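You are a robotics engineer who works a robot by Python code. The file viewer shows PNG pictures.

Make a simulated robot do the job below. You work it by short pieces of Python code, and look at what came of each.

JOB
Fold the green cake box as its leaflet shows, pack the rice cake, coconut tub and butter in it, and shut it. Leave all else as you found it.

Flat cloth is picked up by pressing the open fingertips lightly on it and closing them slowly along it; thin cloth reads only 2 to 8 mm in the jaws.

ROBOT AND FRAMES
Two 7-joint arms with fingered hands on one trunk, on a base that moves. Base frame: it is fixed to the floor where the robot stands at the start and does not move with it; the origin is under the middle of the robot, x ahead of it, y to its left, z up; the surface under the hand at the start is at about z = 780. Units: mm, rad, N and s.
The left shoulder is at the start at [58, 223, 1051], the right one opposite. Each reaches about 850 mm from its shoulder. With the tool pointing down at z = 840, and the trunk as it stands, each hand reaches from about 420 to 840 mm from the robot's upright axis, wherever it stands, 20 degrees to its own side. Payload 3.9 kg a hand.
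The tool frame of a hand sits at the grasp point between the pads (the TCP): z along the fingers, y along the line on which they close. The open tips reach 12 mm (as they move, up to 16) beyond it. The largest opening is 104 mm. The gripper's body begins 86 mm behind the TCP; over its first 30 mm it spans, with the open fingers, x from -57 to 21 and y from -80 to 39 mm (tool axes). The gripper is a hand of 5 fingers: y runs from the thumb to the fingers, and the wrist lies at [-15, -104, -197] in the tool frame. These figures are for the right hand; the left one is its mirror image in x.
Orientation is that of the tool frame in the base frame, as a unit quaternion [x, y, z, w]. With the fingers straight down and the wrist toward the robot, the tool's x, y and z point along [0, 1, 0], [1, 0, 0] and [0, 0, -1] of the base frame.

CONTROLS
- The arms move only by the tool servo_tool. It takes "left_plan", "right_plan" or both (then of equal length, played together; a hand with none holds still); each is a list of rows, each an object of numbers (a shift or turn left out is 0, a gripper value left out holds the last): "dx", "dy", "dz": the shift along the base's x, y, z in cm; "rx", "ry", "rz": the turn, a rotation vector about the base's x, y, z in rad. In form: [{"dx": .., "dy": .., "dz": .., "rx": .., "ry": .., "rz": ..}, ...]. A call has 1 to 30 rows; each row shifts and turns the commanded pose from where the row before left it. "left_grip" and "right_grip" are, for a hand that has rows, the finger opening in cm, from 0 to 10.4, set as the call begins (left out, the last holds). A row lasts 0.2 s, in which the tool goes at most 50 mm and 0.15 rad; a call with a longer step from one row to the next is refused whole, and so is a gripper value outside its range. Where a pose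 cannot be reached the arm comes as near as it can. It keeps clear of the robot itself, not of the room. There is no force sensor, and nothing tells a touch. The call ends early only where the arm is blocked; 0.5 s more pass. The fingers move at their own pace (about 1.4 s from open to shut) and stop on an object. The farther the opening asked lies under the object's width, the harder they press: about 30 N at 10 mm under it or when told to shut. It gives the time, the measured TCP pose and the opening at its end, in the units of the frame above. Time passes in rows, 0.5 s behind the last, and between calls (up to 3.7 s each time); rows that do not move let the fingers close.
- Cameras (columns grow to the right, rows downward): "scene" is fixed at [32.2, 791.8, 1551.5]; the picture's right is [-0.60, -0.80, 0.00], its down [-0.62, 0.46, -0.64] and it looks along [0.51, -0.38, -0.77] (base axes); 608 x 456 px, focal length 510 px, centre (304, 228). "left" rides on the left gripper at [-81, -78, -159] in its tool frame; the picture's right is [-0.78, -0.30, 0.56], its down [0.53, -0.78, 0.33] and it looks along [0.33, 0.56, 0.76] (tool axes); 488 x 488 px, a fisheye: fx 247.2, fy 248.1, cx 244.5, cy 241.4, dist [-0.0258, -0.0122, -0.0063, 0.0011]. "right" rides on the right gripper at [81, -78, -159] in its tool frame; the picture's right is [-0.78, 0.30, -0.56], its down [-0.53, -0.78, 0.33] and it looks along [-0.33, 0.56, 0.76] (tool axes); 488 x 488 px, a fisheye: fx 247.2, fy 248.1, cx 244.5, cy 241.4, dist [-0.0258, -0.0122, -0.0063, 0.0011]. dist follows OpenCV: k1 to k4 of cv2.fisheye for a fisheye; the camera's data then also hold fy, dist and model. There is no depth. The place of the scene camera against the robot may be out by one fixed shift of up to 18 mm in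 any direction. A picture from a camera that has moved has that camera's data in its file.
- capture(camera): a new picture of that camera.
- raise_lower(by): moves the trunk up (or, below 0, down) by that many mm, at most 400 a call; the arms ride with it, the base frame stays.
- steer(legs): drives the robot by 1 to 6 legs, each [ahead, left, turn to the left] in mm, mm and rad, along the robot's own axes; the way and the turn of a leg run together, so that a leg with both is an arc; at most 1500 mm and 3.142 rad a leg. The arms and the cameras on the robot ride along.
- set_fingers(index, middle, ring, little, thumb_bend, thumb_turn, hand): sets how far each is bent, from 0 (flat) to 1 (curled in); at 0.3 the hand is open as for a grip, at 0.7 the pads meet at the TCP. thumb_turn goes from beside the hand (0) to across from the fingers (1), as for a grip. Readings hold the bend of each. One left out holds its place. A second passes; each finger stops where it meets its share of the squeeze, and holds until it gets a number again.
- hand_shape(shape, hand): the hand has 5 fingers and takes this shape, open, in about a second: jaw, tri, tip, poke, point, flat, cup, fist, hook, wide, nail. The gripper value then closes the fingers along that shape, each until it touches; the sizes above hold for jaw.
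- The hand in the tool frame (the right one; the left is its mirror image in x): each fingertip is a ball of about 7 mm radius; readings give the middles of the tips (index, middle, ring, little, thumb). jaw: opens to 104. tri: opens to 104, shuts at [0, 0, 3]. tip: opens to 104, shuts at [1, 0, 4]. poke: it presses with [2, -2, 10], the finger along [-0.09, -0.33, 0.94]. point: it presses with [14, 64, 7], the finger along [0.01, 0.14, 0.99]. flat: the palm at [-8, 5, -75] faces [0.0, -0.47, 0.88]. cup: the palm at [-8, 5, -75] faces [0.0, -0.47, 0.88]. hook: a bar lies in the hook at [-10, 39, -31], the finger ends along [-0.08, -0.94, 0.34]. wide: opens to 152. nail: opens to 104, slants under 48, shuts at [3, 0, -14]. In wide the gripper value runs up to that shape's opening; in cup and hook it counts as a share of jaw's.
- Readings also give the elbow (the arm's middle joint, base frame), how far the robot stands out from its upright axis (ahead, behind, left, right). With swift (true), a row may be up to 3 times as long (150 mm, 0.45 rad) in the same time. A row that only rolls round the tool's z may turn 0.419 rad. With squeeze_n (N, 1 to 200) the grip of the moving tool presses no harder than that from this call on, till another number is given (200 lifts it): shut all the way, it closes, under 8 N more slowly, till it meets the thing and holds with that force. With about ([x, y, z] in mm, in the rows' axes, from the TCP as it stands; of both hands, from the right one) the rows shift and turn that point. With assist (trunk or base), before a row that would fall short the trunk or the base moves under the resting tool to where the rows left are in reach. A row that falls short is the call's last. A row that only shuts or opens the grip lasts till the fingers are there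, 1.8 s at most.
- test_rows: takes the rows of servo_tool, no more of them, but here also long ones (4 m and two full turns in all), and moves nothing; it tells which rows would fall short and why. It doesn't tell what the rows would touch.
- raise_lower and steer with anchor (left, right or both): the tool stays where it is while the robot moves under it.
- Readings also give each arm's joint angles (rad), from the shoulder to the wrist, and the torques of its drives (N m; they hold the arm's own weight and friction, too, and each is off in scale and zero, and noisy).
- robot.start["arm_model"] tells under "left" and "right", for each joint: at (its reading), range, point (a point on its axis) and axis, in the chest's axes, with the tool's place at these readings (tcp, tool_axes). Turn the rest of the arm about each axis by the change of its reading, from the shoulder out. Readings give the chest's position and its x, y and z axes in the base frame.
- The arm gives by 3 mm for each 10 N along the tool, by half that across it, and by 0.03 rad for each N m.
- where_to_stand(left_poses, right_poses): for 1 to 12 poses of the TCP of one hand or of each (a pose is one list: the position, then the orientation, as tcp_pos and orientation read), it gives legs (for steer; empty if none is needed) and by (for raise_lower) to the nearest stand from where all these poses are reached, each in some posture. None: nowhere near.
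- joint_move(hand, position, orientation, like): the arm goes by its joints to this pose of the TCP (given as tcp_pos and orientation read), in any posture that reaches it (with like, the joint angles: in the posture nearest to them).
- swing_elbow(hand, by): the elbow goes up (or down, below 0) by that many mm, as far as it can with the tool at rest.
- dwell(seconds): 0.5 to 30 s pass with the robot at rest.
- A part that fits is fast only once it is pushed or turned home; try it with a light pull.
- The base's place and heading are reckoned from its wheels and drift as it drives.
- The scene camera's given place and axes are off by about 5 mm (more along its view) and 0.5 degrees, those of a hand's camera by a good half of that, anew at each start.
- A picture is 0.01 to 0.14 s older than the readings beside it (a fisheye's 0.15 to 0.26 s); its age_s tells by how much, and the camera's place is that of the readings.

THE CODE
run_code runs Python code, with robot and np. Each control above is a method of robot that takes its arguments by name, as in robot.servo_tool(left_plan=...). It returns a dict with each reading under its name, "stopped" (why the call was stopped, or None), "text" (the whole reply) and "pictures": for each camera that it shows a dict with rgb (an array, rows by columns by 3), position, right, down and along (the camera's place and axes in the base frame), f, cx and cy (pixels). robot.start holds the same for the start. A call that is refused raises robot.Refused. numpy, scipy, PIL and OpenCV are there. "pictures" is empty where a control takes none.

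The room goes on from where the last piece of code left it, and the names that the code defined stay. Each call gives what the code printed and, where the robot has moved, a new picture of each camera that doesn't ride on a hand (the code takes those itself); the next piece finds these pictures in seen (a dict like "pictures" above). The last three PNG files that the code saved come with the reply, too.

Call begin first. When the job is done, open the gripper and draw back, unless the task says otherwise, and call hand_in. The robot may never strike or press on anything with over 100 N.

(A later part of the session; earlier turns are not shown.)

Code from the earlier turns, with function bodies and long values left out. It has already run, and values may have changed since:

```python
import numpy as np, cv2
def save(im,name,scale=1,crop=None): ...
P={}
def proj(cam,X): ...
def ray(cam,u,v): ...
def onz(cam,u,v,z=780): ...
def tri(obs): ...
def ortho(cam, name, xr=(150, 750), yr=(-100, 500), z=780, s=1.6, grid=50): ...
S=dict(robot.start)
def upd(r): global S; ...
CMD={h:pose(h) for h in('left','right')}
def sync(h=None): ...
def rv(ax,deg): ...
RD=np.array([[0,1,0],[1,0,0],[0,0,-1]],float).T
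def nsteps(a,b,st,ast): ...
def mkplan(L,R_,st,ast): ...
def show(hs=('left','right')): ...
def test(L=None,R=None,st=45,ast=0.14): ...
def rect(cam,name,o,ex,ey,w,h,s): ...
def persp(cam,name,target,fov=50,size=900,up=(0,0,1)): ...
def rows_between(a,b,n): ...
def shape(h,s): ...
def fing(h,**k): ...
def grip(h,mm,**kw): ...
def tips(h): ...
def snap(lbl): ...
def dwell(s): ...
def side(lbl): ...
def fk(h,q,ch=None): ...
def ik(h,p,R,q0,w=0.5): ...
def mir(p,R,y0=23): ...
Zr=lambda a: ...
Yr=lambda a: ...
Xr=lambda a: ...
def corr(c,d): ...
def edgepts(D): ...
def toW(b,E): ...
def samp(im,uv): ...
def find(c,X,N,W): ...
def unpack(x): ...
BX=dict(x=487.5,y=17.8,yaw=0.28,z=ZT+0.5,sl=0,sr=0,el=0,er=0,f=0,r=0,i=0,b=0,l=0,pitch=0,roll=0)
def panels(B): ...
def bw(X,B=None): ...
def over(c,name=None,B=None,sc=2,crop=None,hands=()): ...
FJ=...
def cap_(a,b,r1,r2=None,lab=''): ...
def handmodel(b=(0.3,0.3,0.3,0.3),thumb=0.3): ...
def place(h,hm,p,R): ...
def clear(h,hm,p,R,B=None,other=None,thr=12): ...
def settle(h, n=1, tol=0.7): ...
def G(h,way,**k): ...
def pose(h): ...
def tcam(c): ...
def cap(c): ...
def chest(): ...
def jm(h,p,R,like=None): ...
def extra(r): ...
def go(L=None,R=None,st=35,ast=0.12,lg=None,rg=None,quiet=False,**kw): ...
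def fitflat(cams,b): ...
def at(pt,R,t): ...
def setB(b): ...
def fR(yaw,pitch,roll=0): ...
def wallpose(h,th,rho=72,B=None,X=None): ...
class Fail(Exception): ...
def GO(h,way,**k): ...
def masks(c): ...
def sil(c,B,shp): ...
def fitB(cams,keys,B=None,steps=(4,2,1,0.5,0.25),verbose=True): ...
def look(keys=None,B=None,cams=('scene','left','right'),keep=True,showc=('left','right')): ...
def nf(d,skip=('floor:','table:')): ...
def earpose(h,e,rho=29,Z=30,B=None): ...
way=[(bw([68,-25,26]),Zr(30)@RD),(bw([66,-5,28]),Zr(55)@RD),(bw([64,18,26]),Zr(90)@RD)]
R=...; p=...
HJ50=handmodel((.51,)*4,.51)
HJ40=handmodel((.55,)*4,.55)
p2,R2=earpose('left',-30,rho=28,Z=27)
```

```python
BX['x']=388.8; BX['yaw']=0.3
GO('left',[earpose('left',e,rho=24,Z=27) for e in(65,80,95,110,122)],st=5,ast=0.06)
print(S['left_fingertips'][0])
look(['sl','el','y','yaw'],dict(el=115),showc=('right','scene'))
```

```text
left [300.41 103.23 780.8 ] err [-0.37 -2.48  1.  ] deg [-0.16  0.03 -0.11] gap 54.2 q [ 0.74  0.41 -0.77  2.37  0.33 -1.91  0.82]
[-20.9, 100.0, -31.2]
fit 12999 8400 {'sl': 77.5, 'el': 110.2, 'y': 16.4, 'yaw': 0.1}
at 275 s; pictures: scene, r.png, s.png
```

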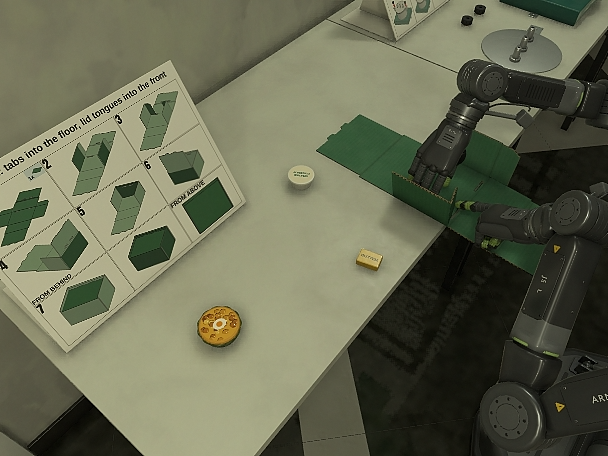

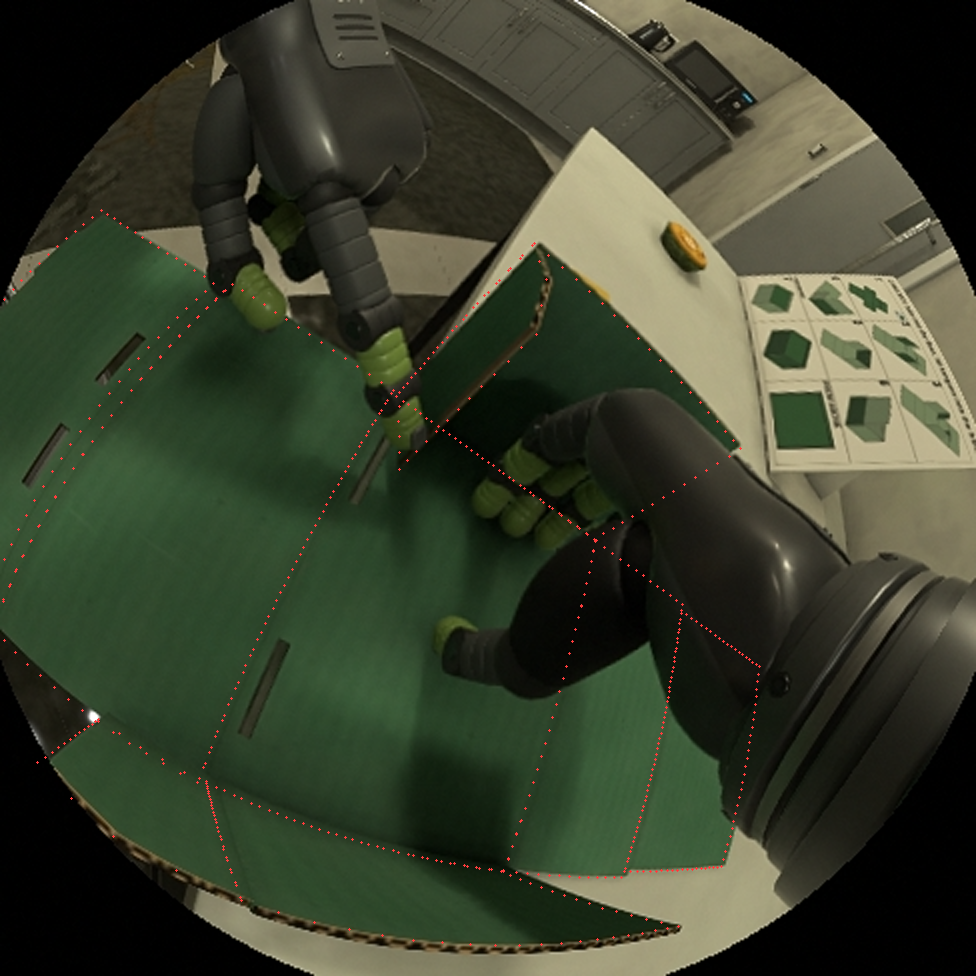

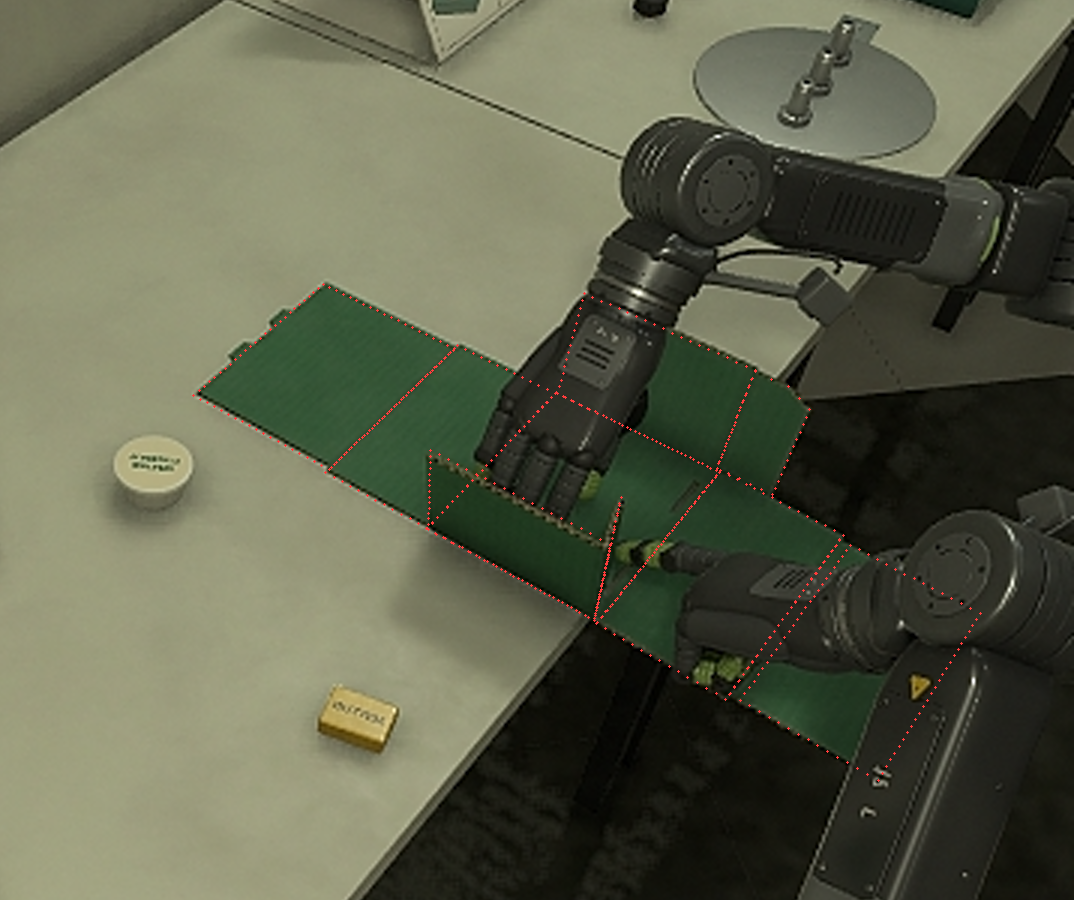

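```python
p,R=CMD['left']
GO('left',[(p+[-25,-3,0],R),(p+[-45,15,10],Zr(-15)@R)],st=6)
look(['sl','el','y','yaw'],dict(el=75,sl=84),showc=('right','scene'))
```

```text
['left hand out of reach, approached as far as the arm can: row 10 (row 10: joint 4 at its end (1 is at the shoulder); short by 4.0 mm and 0.017 rad)']
left [257.76 117.41 787.1 ] err [ 1.99 -3.3  -2.7 ] deg [0.05 0.15 1.58] gap 52.8 q [ 0.69  0.53 -0.7   2.51  0.52 -1.84  0.69]
Traceback (most recent call last):
  File "code45", line 3, in <module>
    GO('left',[(p+[-25,-3,0],R),(p+[-45,15,10],Zr(-15)@R)],st=6)
    ~~^^^^^^^^^^^^^^^^^^^^^^^^^^^^^^^^^^^^^^^^^^^^^^^^^^^^^^^^^^
  File "code30", line 4, in GO
    if not G(h,way,**k): raise Fail('move failed')
                         ^^^^^^^^^^^^^^^^^^^^^^^^^
Fail: move failed
at 278 s; pictures: scene
```

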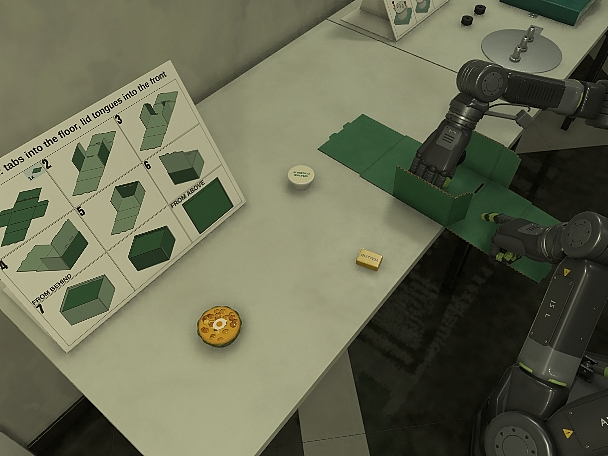

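```python
sync('left'); print(S['left_fingertips'])
look(['sl','el','x','y','yaw'],dict(el=70,sl=86),showc=('right','left'))
```

```text
[[-12.5, 98.1, -25.5], [10.2, -7.4, -56.6], [25.0, -9.5, -61.6], [37.1, -10.2, -66.5], [-18.1, 29.9, -27.3]]
fit 29465 5854 {'sl': 84.0, 'el': 78.8, 'x': 381.8, 'y': 21.9, 'yaw': -2.5}
at 278 s; pictures: r.png, l.png
```

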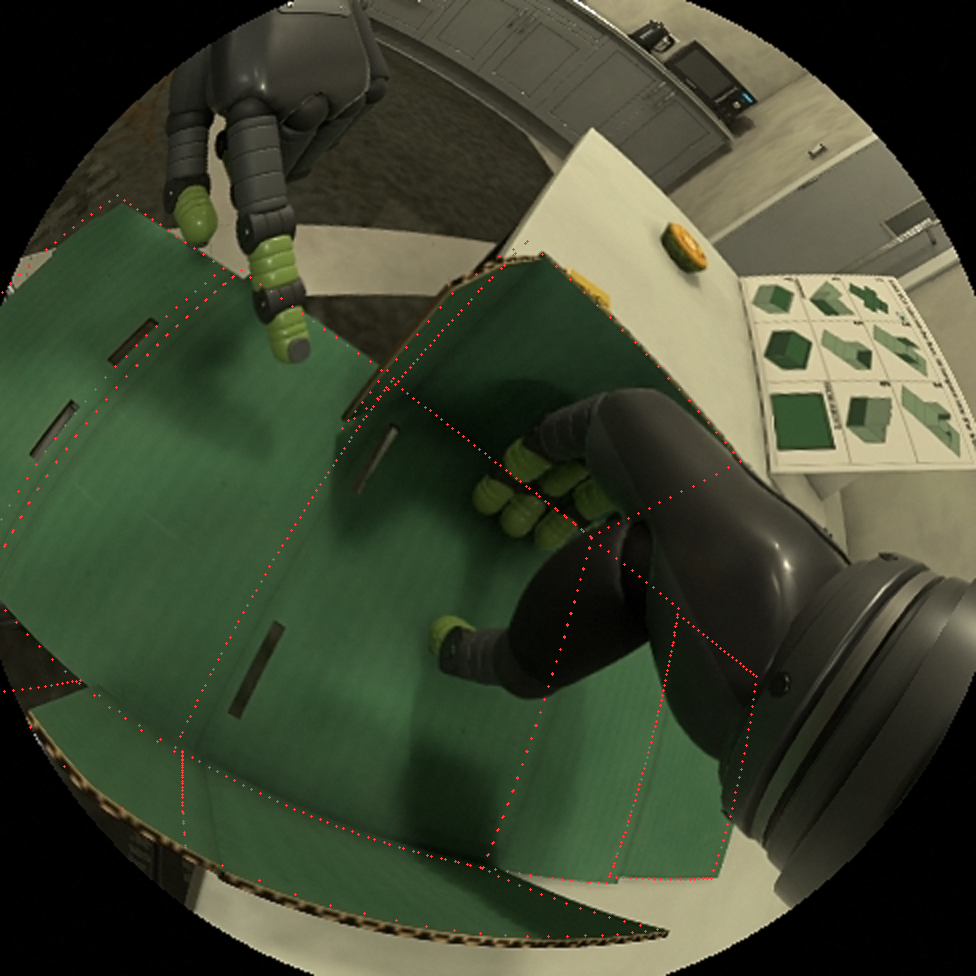

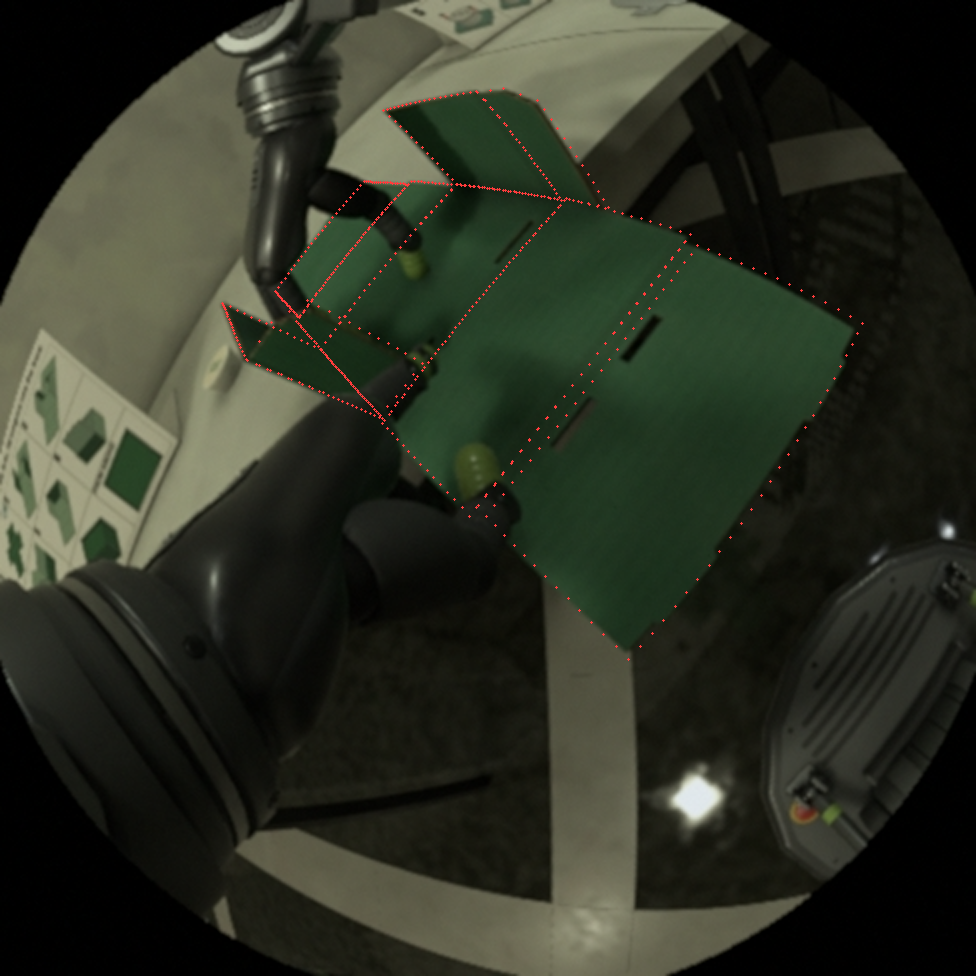

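```python
def curmodel(h):
    b=S[h+'_bend']; t=np.array(S[h+'_fingertips'][4])
    th='tuck' if (b[4]>0.9 and t[1]>15) else ('side' if b[5]<0.4 else float(np.clip(b[4],0.05,0.71)))
    return handmodel(b[:4],th)
def robotspheres():
    out=[]
    for h in('left','right'):
        out.append(place(h,curmodel(h),*pose(h))); pts=fk(h,S[h+'_joint angles'])[2]
        out.append(np.array([s[0] for s in cap_(pts[5],pts[3],48,62)+cap_(pts[3],pts[1],62,62)]))
    return np.concatenate(out)
def robmask(c,sp):
    m=np.zeros((c['rgb'].shape[0]*2,c['rgb'].shape[1]*2),np.uint8); d=sp[:,:3]-c['position']; D=np.linalg.norm(d,axis=1)
    u=(proj(c,sp[:,:3])+.5)*2
    for q,uu,dd,z in zip(sp,u,D,d@c['along']):
        if dd>q[3]+12 and z>0.15*dd and np.abs(uu).max()<4000: cv2.circle(m,(int(uu[0]),int(uu[1])),int(2*c['f']*np.arcsin(min(1,(q[3]+5)/dd))*1.08),1,-1)
    if c.get('model')=='fisheye':
        yy,xx=np.mgrid[:m.shape[0],:m.shape[1]]; m[np.hypot(xx/2-c['cx'],yy/2-c['cy'])>250]=1
    return m>0
def fitB(cams,keys,B=None,steps=(4,2,1,0.5,0.25),verbose=True):
    B=dict(B or BX); M=[]
    for c in cams:
        g,br=masks(c); near=cv2.dilate(sil(c,B,g.shape).astype(np.uint8),np.ones((91,91)))>0
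        if 'rob' not in c: c['rob']=robmask(c,robotspheres())
        M.append((g&near,br|(~g&~c['rob'])))
    def cost(B):
        t=0
        for c,(g,br) in zip(cams,M):
            m=sil(c,B,g.shape); t+=np.count_nonzero(m&br)+np.count_nonzero(g&~m)
        return t
    best=cost(B); c0=best
    for st in steps:
        for it in range(12):
            imp=False
            for k in keys:
                for sg in(1,-1):
                    B2=dict(B); B2[k]+=sg*st*(0.4 if k in('yaw','pitch','roll') else 1); c2=cost(B2)
                    if c2<best: B,best,imp=B2,c2,True; break
            if not imp: break
    if verbose: print('fit',c0,best,{k:round(float(B[k]),1) for k in keys})
    return B
p,R=CMD['left']; GO('left',[(p+[25,70,50],Zr(-15)@R),([380,270,900],Zr(-50)@RD)])
p,R=CMD['right']; GO('right',[(p+[0,-10,3],R),(p+[0,-18,20],R)],st=5); GO('right',[(p+[0,-18,120],R),([420,-170,900],Zr(50)@RD)])
look(['sl','sr','el','x','y','yaw','f'],dict(sl=92),showc=('right','left'))
```

```text
left [383.43 270.67 902.7 ] err [3.43 0.67 2.7 ] deg [-0.14  0.09 -0.18] gap 51.5 q [ 1.02  0.81 -0.29  1.91  1.36 -1.7  -0.18]
right [451.3   24.92 810.4 ] err [-1.01  0.48  0.6 ] deg [-0.01 -0.11 -0.03] gap 50.5 q [ 1.36  0.28 -0.98  1.29  1.48 -1.4  -0.73]
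right [ 419.55 -170.89  897.7 ] err [-0.45 -0.89 -2.3 ] deg [-0.15 -0.05  0.06] gap 50.5 q [ 1.3   0.85 -0.77  1.82  1.41 -1.43 -0.07]
fit 36650 15007 {'sl': 87.8, 'sr': 90.0, 'el': 70.0, 'x': 387.8, 'y': 12.6, 'yaw': -2.2, 'f': -1.5}
at 284 s; pictures: scene, r.png, l.png
```

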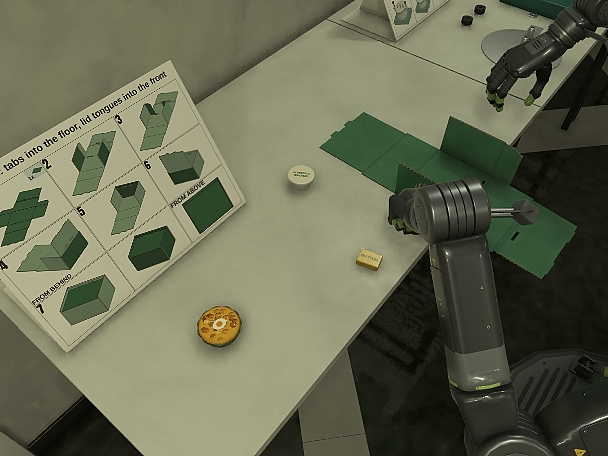

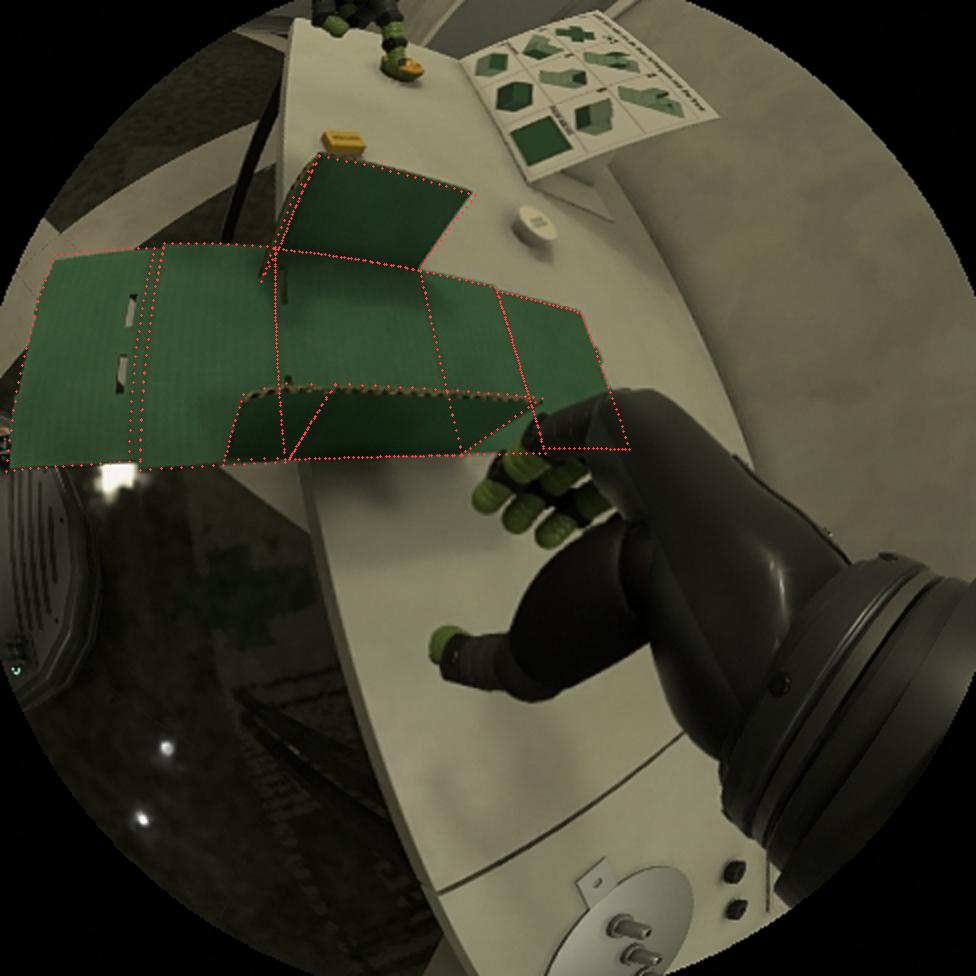

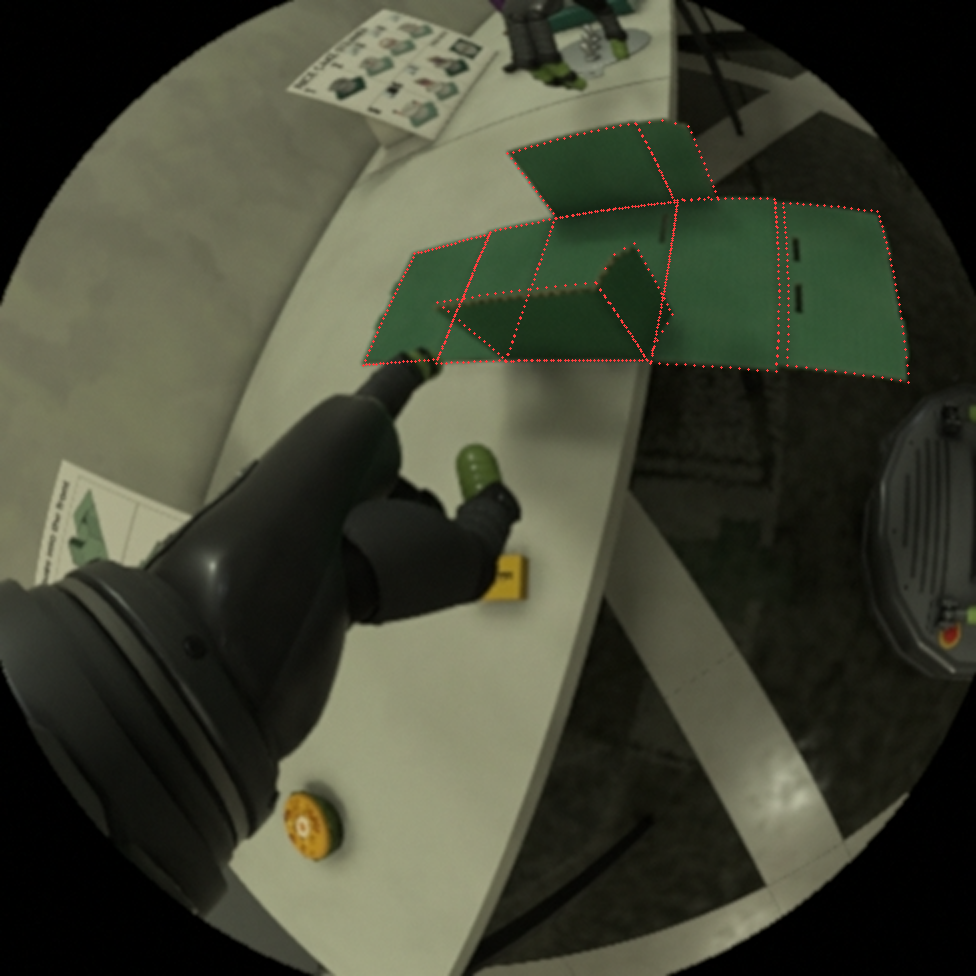

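```python
shape('left','jaw'); grip('left',50)
GO('right',[([350,-220,880],Zr(55)@RD)])
shape('right','point'); dwell(1.5); fing('right',index=0); dwell(1)
RHl=Zr(-90+BX['yaw'])@RD
GO('left',[(bw([64,-10,135]),RHl)]); GO('left',[(bw([64,-12,30]),RHl)],st=20)
GO('left',[(bw([64,-16,18]),RHl),(bw([64,-17,8]),RHl)],st=6); print(np.array(S['left_joint torques']))
for k in range(3):
    print(pose('left')[0]-bw([0,0,0])); look(['sr','x','y','yaw'],showc=())
    if BX['sr']<88: break
    p,R=CMD['left']; GO('left',[(p+[0,-3.5,0],R)],quiet=True)
over(P['left'],'l.png')
```

```text
right [ 348.48 -219.42  879.3 ] err [-1.52  0.58 -0.7 ] deg [-0.25 -0.27  0.1 ] gap 50.5 q [ 1.11  1.11 -0.66  2.03  1.58 -1.33 -0.18]
left [452.83   0.33 917.5 ] err [1.46 0.16 1.7 ] deg [-0.24 -0.08 -0.13] gap 50.2 q [ 1.49  0.16 -0.8   1.21  1.46 -1.63 -0.69]
left [453.29  -1.12 812.2 ] err [2.  0.7 1.4] deg [-0.21  0.15 -0.13] gap 50.2 q [ 1.3   0.18 -0.84  1.23  1.37 -1.49 -0.79]
left [453.35  -6.7  795.3 ] err [2.25 0.12 6.5 ] deg [-0.5  -0.28  0.1 ] gap 50.2 q [ 1.27  0.17 -0.85  1.22  1.35 -1.46 -0.81]
[12.38 -0.37  3.22  3.98 -0.03 -0.04 -0.18]
[ 65.55 -19.33  14.5 ]
fit 29203 28727 {'sr': 88.5, 'x': 388.1, 'y': 13.9, 'yaw': -2.2}
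[ 64.7 -23.   13.5]
fit 25420 23648 {'sr': 89.5, 'x': 389.6, 'y': 12.9, 'yaw': -2.2}
[ 63.2  -24.48  13.4 ]
fit 23594 23049 {'sr': 89.0, 'x': 388.6, 'y': 12.6, 'yaw': -2.1}
at 302 s; pictures: scene, l.png
```

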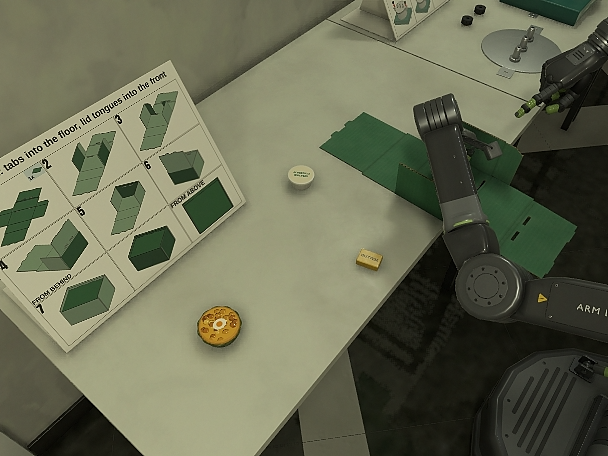

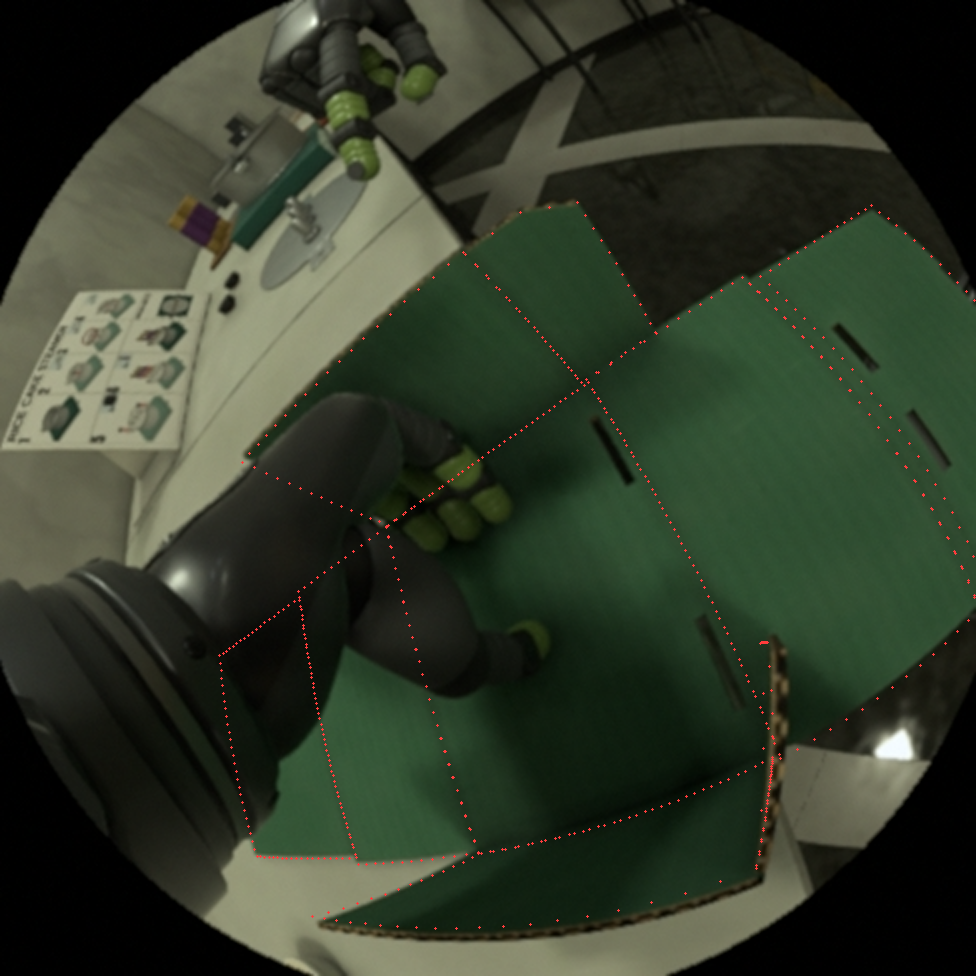

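```python
print(pose('left')[0]-bw([0,0,0]))
p2,R2=earpose('right',-35,rho=26,Z=28)
GO('right',[(p2+[-10,-20,15],R2),(p2,R2)],st=20)
GO('right',[earpose('right',e,rho=26,Z=28) for e in(-10,10,25,40,55)],st=5,ast=0.06)
print(S['right_fingertips'][0])
look(['sr','er','x','y','yaw'],dict(er=50),showc=('left',))
```

```text
[ 65.18 -28.59  13.2 ]
right [ 329.55 -186.91  781.5 ] err [-1.91  0.82  0.7 ] deg [-0.04 -0.11 -0.13] gap 51.1 q [ 0.92  1.09 -0.78  2.08  1.43 -1.13 -0.25]
right [ 297.76 -130.19  779.5 ] err [-2.05  1.51 -1.3 ] deg [0.06 0.1  0.22] gap 48.1 q [ 0.89  0.99 -0.82  2.33  0.99 -1.25  0.4 ]
[13.7, 94.9, -22.1]
fit 33705 31480 {'sr': 87.5, 'er': 55.8, 'x': 389.3, 'y': 14.1, 'yaw': -2.3}
at 308 s; pictures: scene, l.png
```

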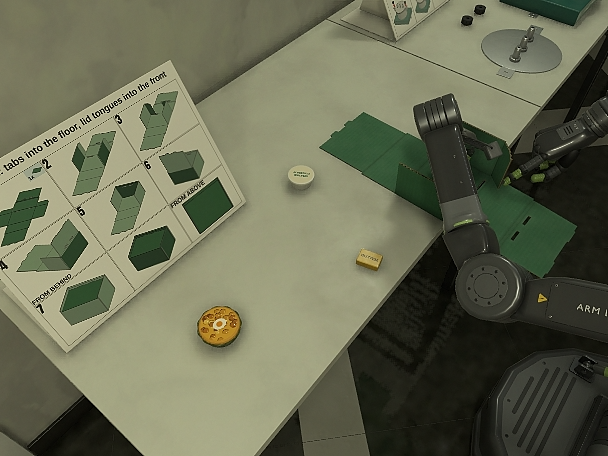

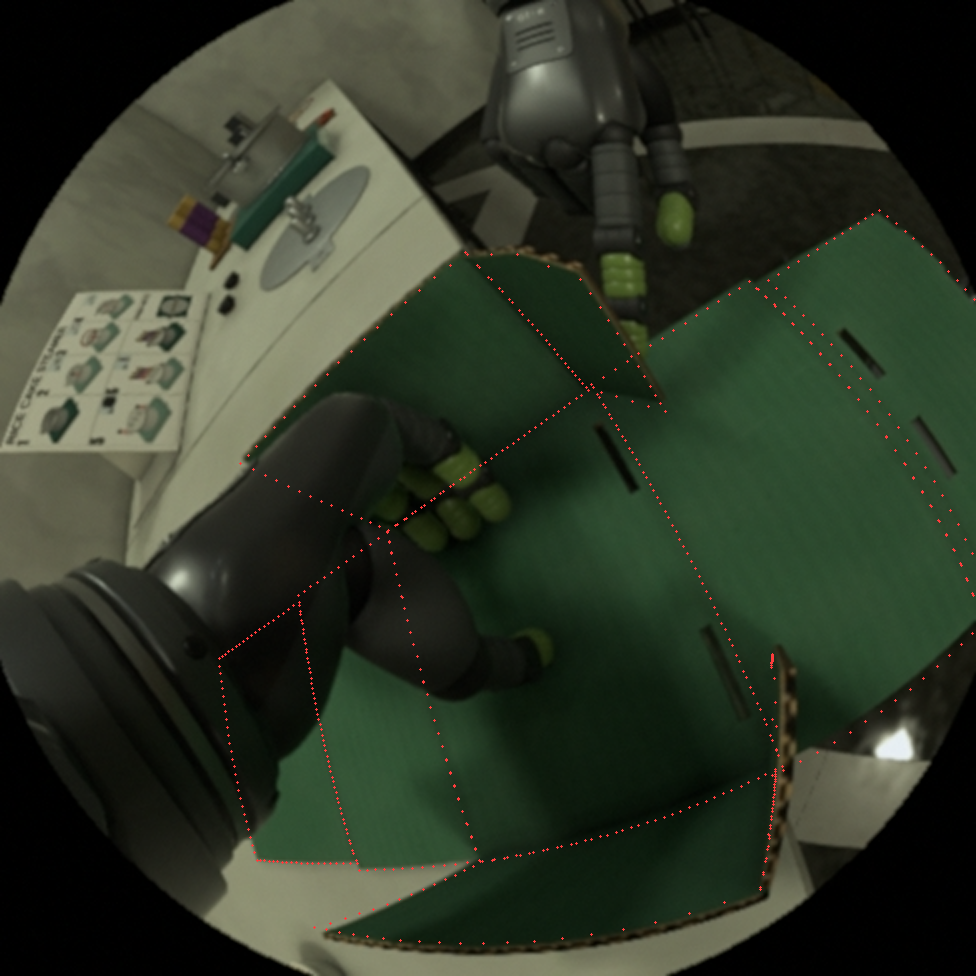

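```python
GO('right',[earpose('right',e,rho=22,Z=28) for e in(65,80,95,108,118)],st=5,ast=0.06)
print(S['right_fingertips'][0])
look(['sr','er','x','y','yaw'],dict(er=110),showc=()); over(P['left'],'l0.png')
GO('right',[earpose('right',e,rho=22,Z=28) for e in(100,80,55,35)],st=6,ast=0.08)
p,R=CMD['right']; GO('right',[(p+[-5,-35,25],R)])
look(['sr','er','x','y','yaw'],dict(er=75),showc=('left','right'))
```

```text
right [294.92 -80.14 780.9 ] err [-2.36  0.8   0.1 ] deg [-0.16  0.    0.35] gap 55.2 q [ 0.94  0.64 -0.96  2.4   0.53 -1.76  1.03]
[4.1, 100.5, -29.0]
fit 82498 53636 {'sr': 78.2, 'er': 84.8, 'x': 389.3, 'y': 6.4, 'yaw': 0.1}
right [ 309.55 -154.95  782.9 ] err [-1.94  1.97  2.1 ] deg [ 0.1  -0.05 -0.13] gap 49.6 q [ 0.9   1.06 -0.8   2.25  1.16 -1.15  0.16]
right [ 305.71 -189.14  804.5 ] err [-0.78  2.79 -1.3 ] deg [ 0.1  -0.05 -0.13] gap 53.9 q [ 0.89  1.19 -0.73  2.26  1.31 -1.12  0.09]
fit 86972 29824 {'sr': 72.5, 'er': 38.5, 'x': 390.3, 'y': -1.1, 'yaw': 6.4}
at 319 s; pictures: scene, l0.png, l.png, r.png
```

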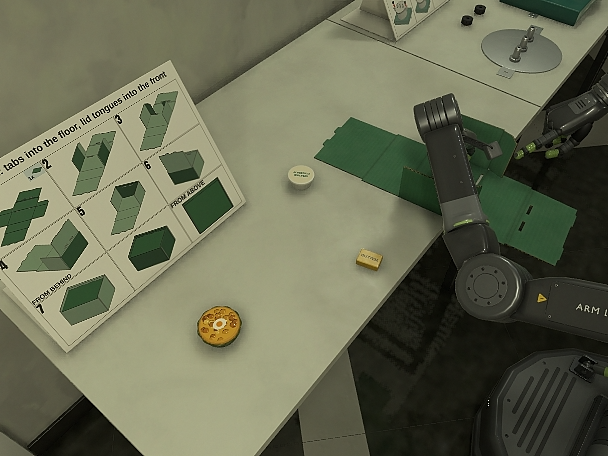

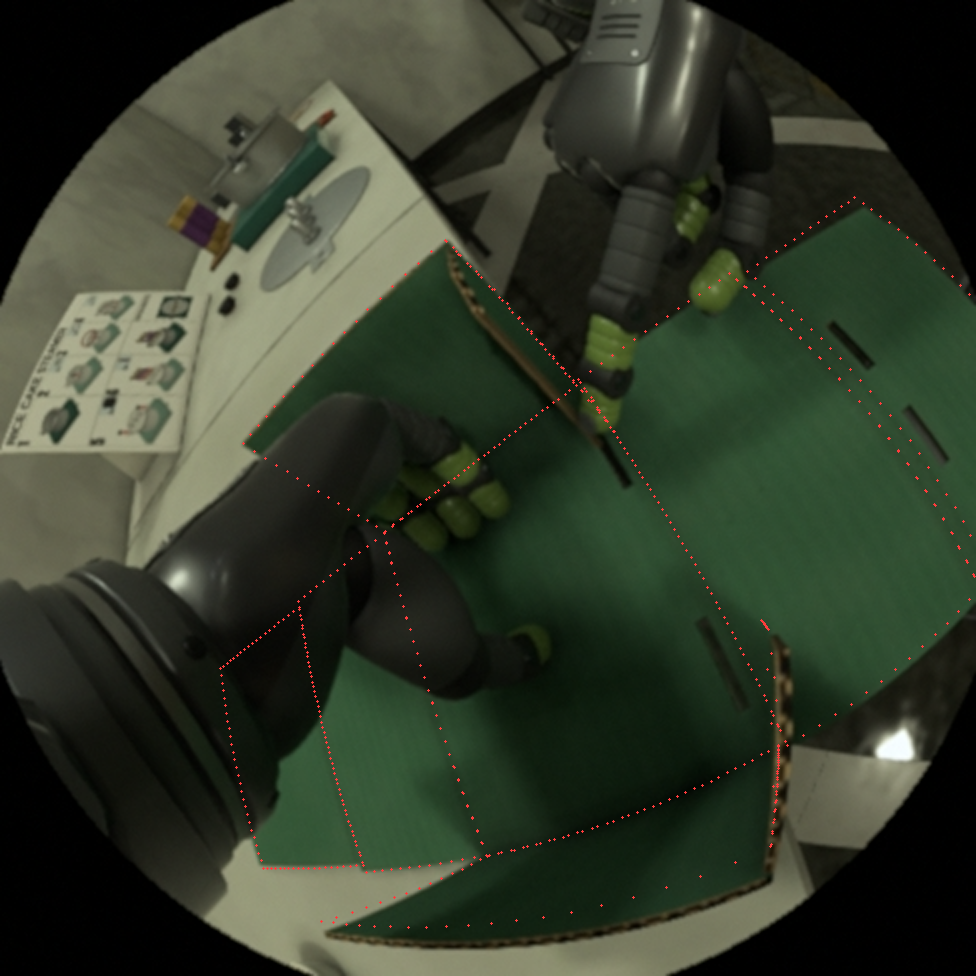

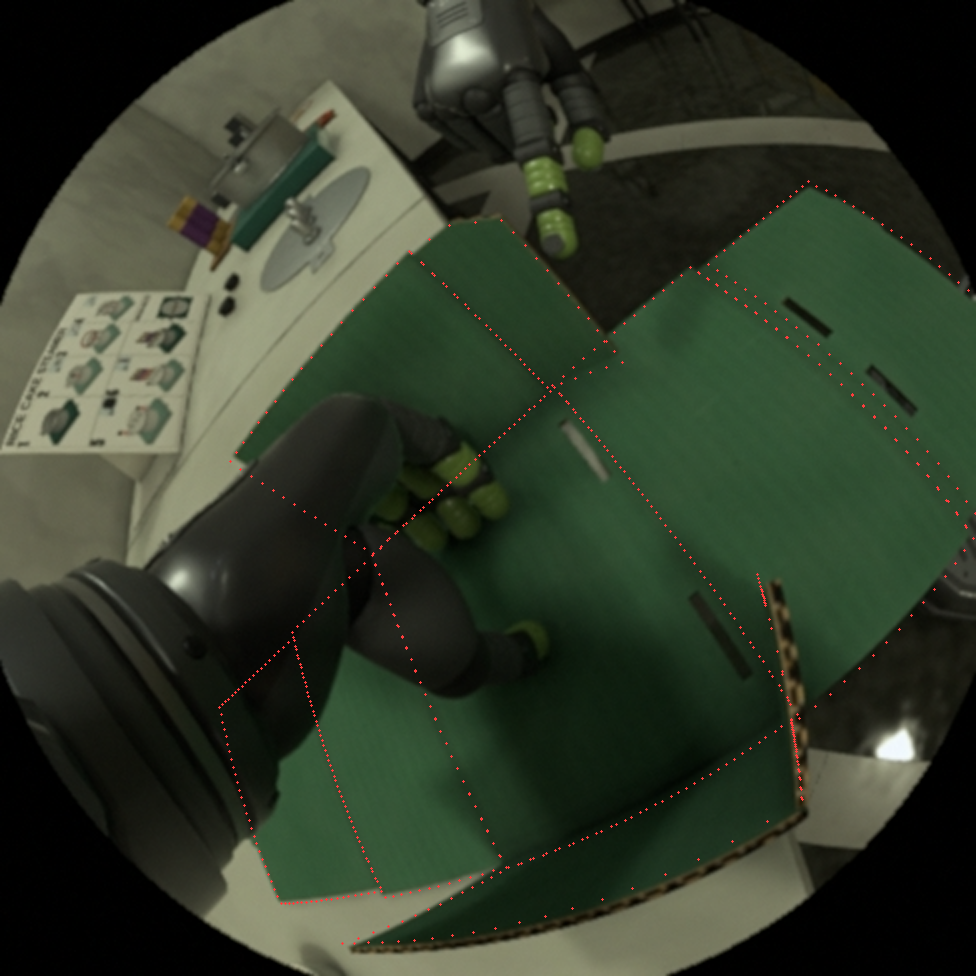

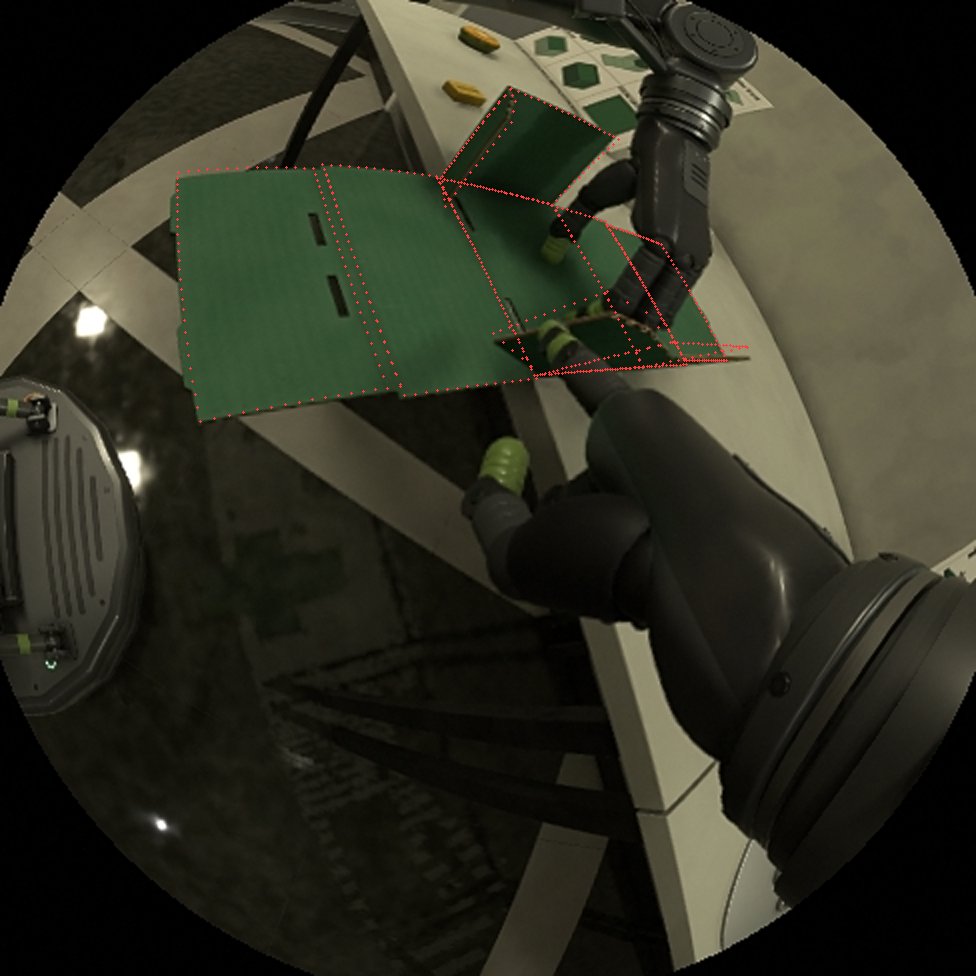

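```python
p,R=CMD['left']; GO('left',[(p+[0,0,12],R),(p+[0,12,22],R)],st=5)
RHl=Zr(-30+BX['yaw'])@RD
way=[(bw([66,10,30]),Zr(-55+BX['yaw'])@RD),(bw([70,25,28]),RHl)]
for w in way: print(nf(clear('left',HJ40,*w,thr=14)))
GO('left',way,st=15,lg=40)
GO('left',[(bw([70,25,8]),RHl)],st=6); print(np.array(S['left_joint torques']))
look(['x','y','yaw','sr','er','sl','el','f'],showc=('left','right'))
```

```text
left [454.02  -4.81 812.6 ] err [2.92 0.51 1.8 ] deg [ 0.    0.   -0.02] gap 49.7 q [ 1.31  0.17 -0.84  1.22  1.36 -1.5  -0.79]
{}
{}
left [459.19  32.24 809.2 ] err [2.11 0.72 0.4 ] deg [-0.15  0.05  0.02] gap 38.0 q [ 1.17  0.29 -0.89  1.71  0.63 -1.53  0.58]
left [456.67  32.45 795.7 ] err [-0.41  0.93  6.9 ] deg [-0.15 -0.2   0.02] gap 38.1 q [ 1.14  0.29 -0.9   1.7   0.61 -1.5   0.58]
[11.52 -0.57  3.87  3.35 -0.05  0.   -0.15]
fit 58435 28515 {'x': 389.3, 'y': -3.1, 'yaw': 6.0, 'sr': 72.5, 'er': 38.0, 'sl': 144.5, 'el': 70.0, 'f': -0.8}
at 324 s; pictures: scene, l.png, r.png
```

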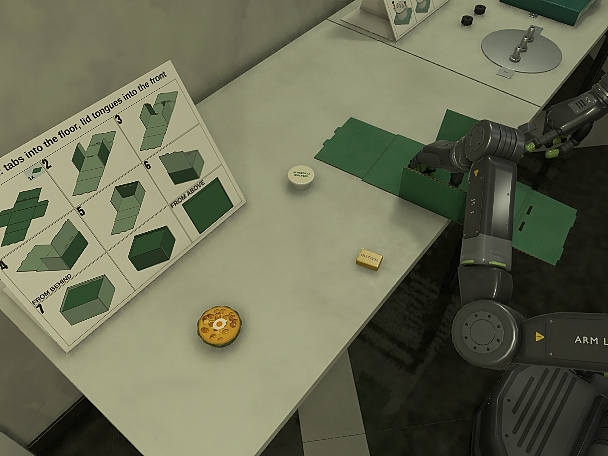

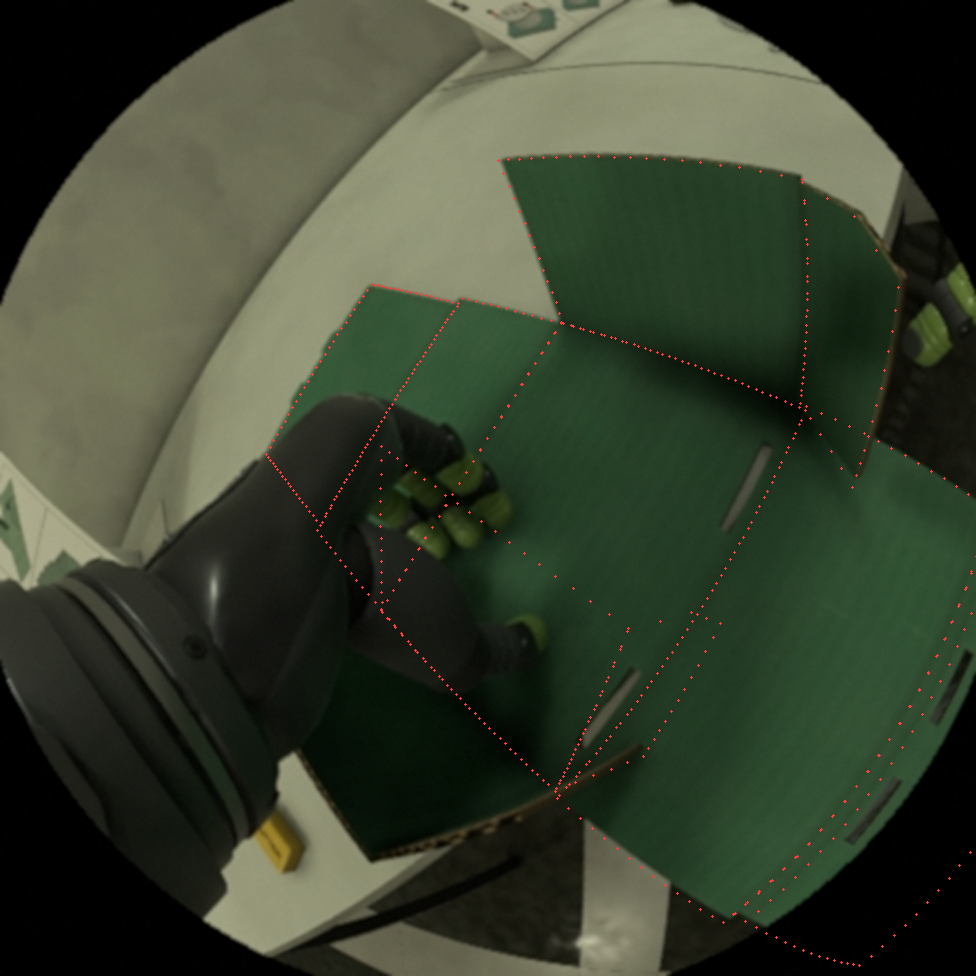

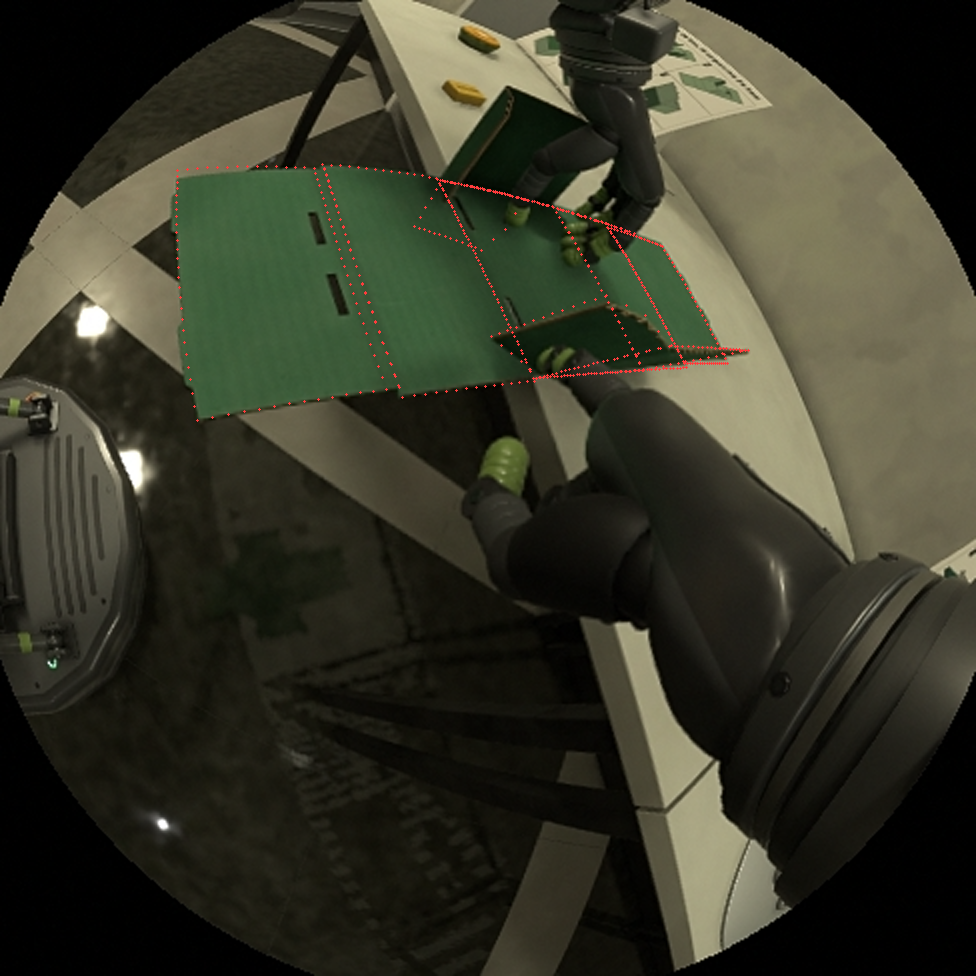

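```python
def masks(c):
    a=cv2.resize(cv2.GaussianBlur(c['rgb'].astype(np.float32),(0,0),0.5),None,fx=2,fy=2,interpolation=cv2.INTER_LINEAR); r,g,b=a[...,0],a[...,1],a[...,2]
    green=(g>1.25*r+1.5)&(g>9)&(b>0.6*r)&(g-r>5)
    green=cv2.morphologyEx(green.astype(np.uint8),cv2.MORPH_OPEN,np.ones((3,3)))>0
    bright=(r>88)&(g<1.15*r)&(b>0.68*r)
    return green,bright
BX['sl']=88
BX.update(fitB([P[c] for c in('scene','left','right')],['x','y','yaw','sr','sl','er']))
p2,R2=wallpose('right',58,X=35)
GO('right',[(p2+[-10,-20,10],R2),(p2,R2)],st=20)
GO('right',[wallpose('right',t,X=38) for t in(70,82,95,107)],st=8,ast=0.06)
look(['sr','er','x','y','yaw','f'],dict(sr=110,f=-5),showc=()); over(P['left'],'l0.png')
GO('right',[wallpose('right',t,X=38) for t in(95,80,62)],st=8,ast=0.06)
look(['sr','er','x','y','yaw','f'],dict(sr=84,f=-1),showc=('left',))
```

```text
fit 24440 24440 {'x': 389.3, 'y': -3.1, 'yaw': 6.0, 'sr': 72.5, 'sl': 88.0, 'er': 38.0}
right [ 374.8 -193.9  786. ] err [-0.38  0.39  1.93] deg [ 0.04  0.03 -0.3 ] gap 50.6 q [ 0.73  1.17 -0.69  2.14  1.09 -0.75  0.17]
right [ 372.15 -154.3   827.9 ] err [-1.92 -0.94  0.  ] deg [ 0.29 -0.14 -0.26] gap 52.4 q [ 1.14  0.92 -0.83  2.04  1.26 -1.32  0.12]
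fit 41083 31053 {'sr': 106.5, 'er': 42.0, 'x': 388.1, 'y': -0.9, 'yaw': 6.1, 'f': -7.0}
right [ 375.1  -189.34  789.2 ] err [-1.57 -0.13  0.1 ] deg [-0.28  0.11  0.15] gap 50.8 q [ 0.79  1.15 -0.73  2.13  1.12 -0.81  0.15]
fit 26294 24380 {'sr': 84.0, 'er': 36.0, 'x': 388.1, 'y': -0.9, 'yaw': 6.1, 'f': -1.0}
at 330 s; pictures: scene, l0.png, l.png
```

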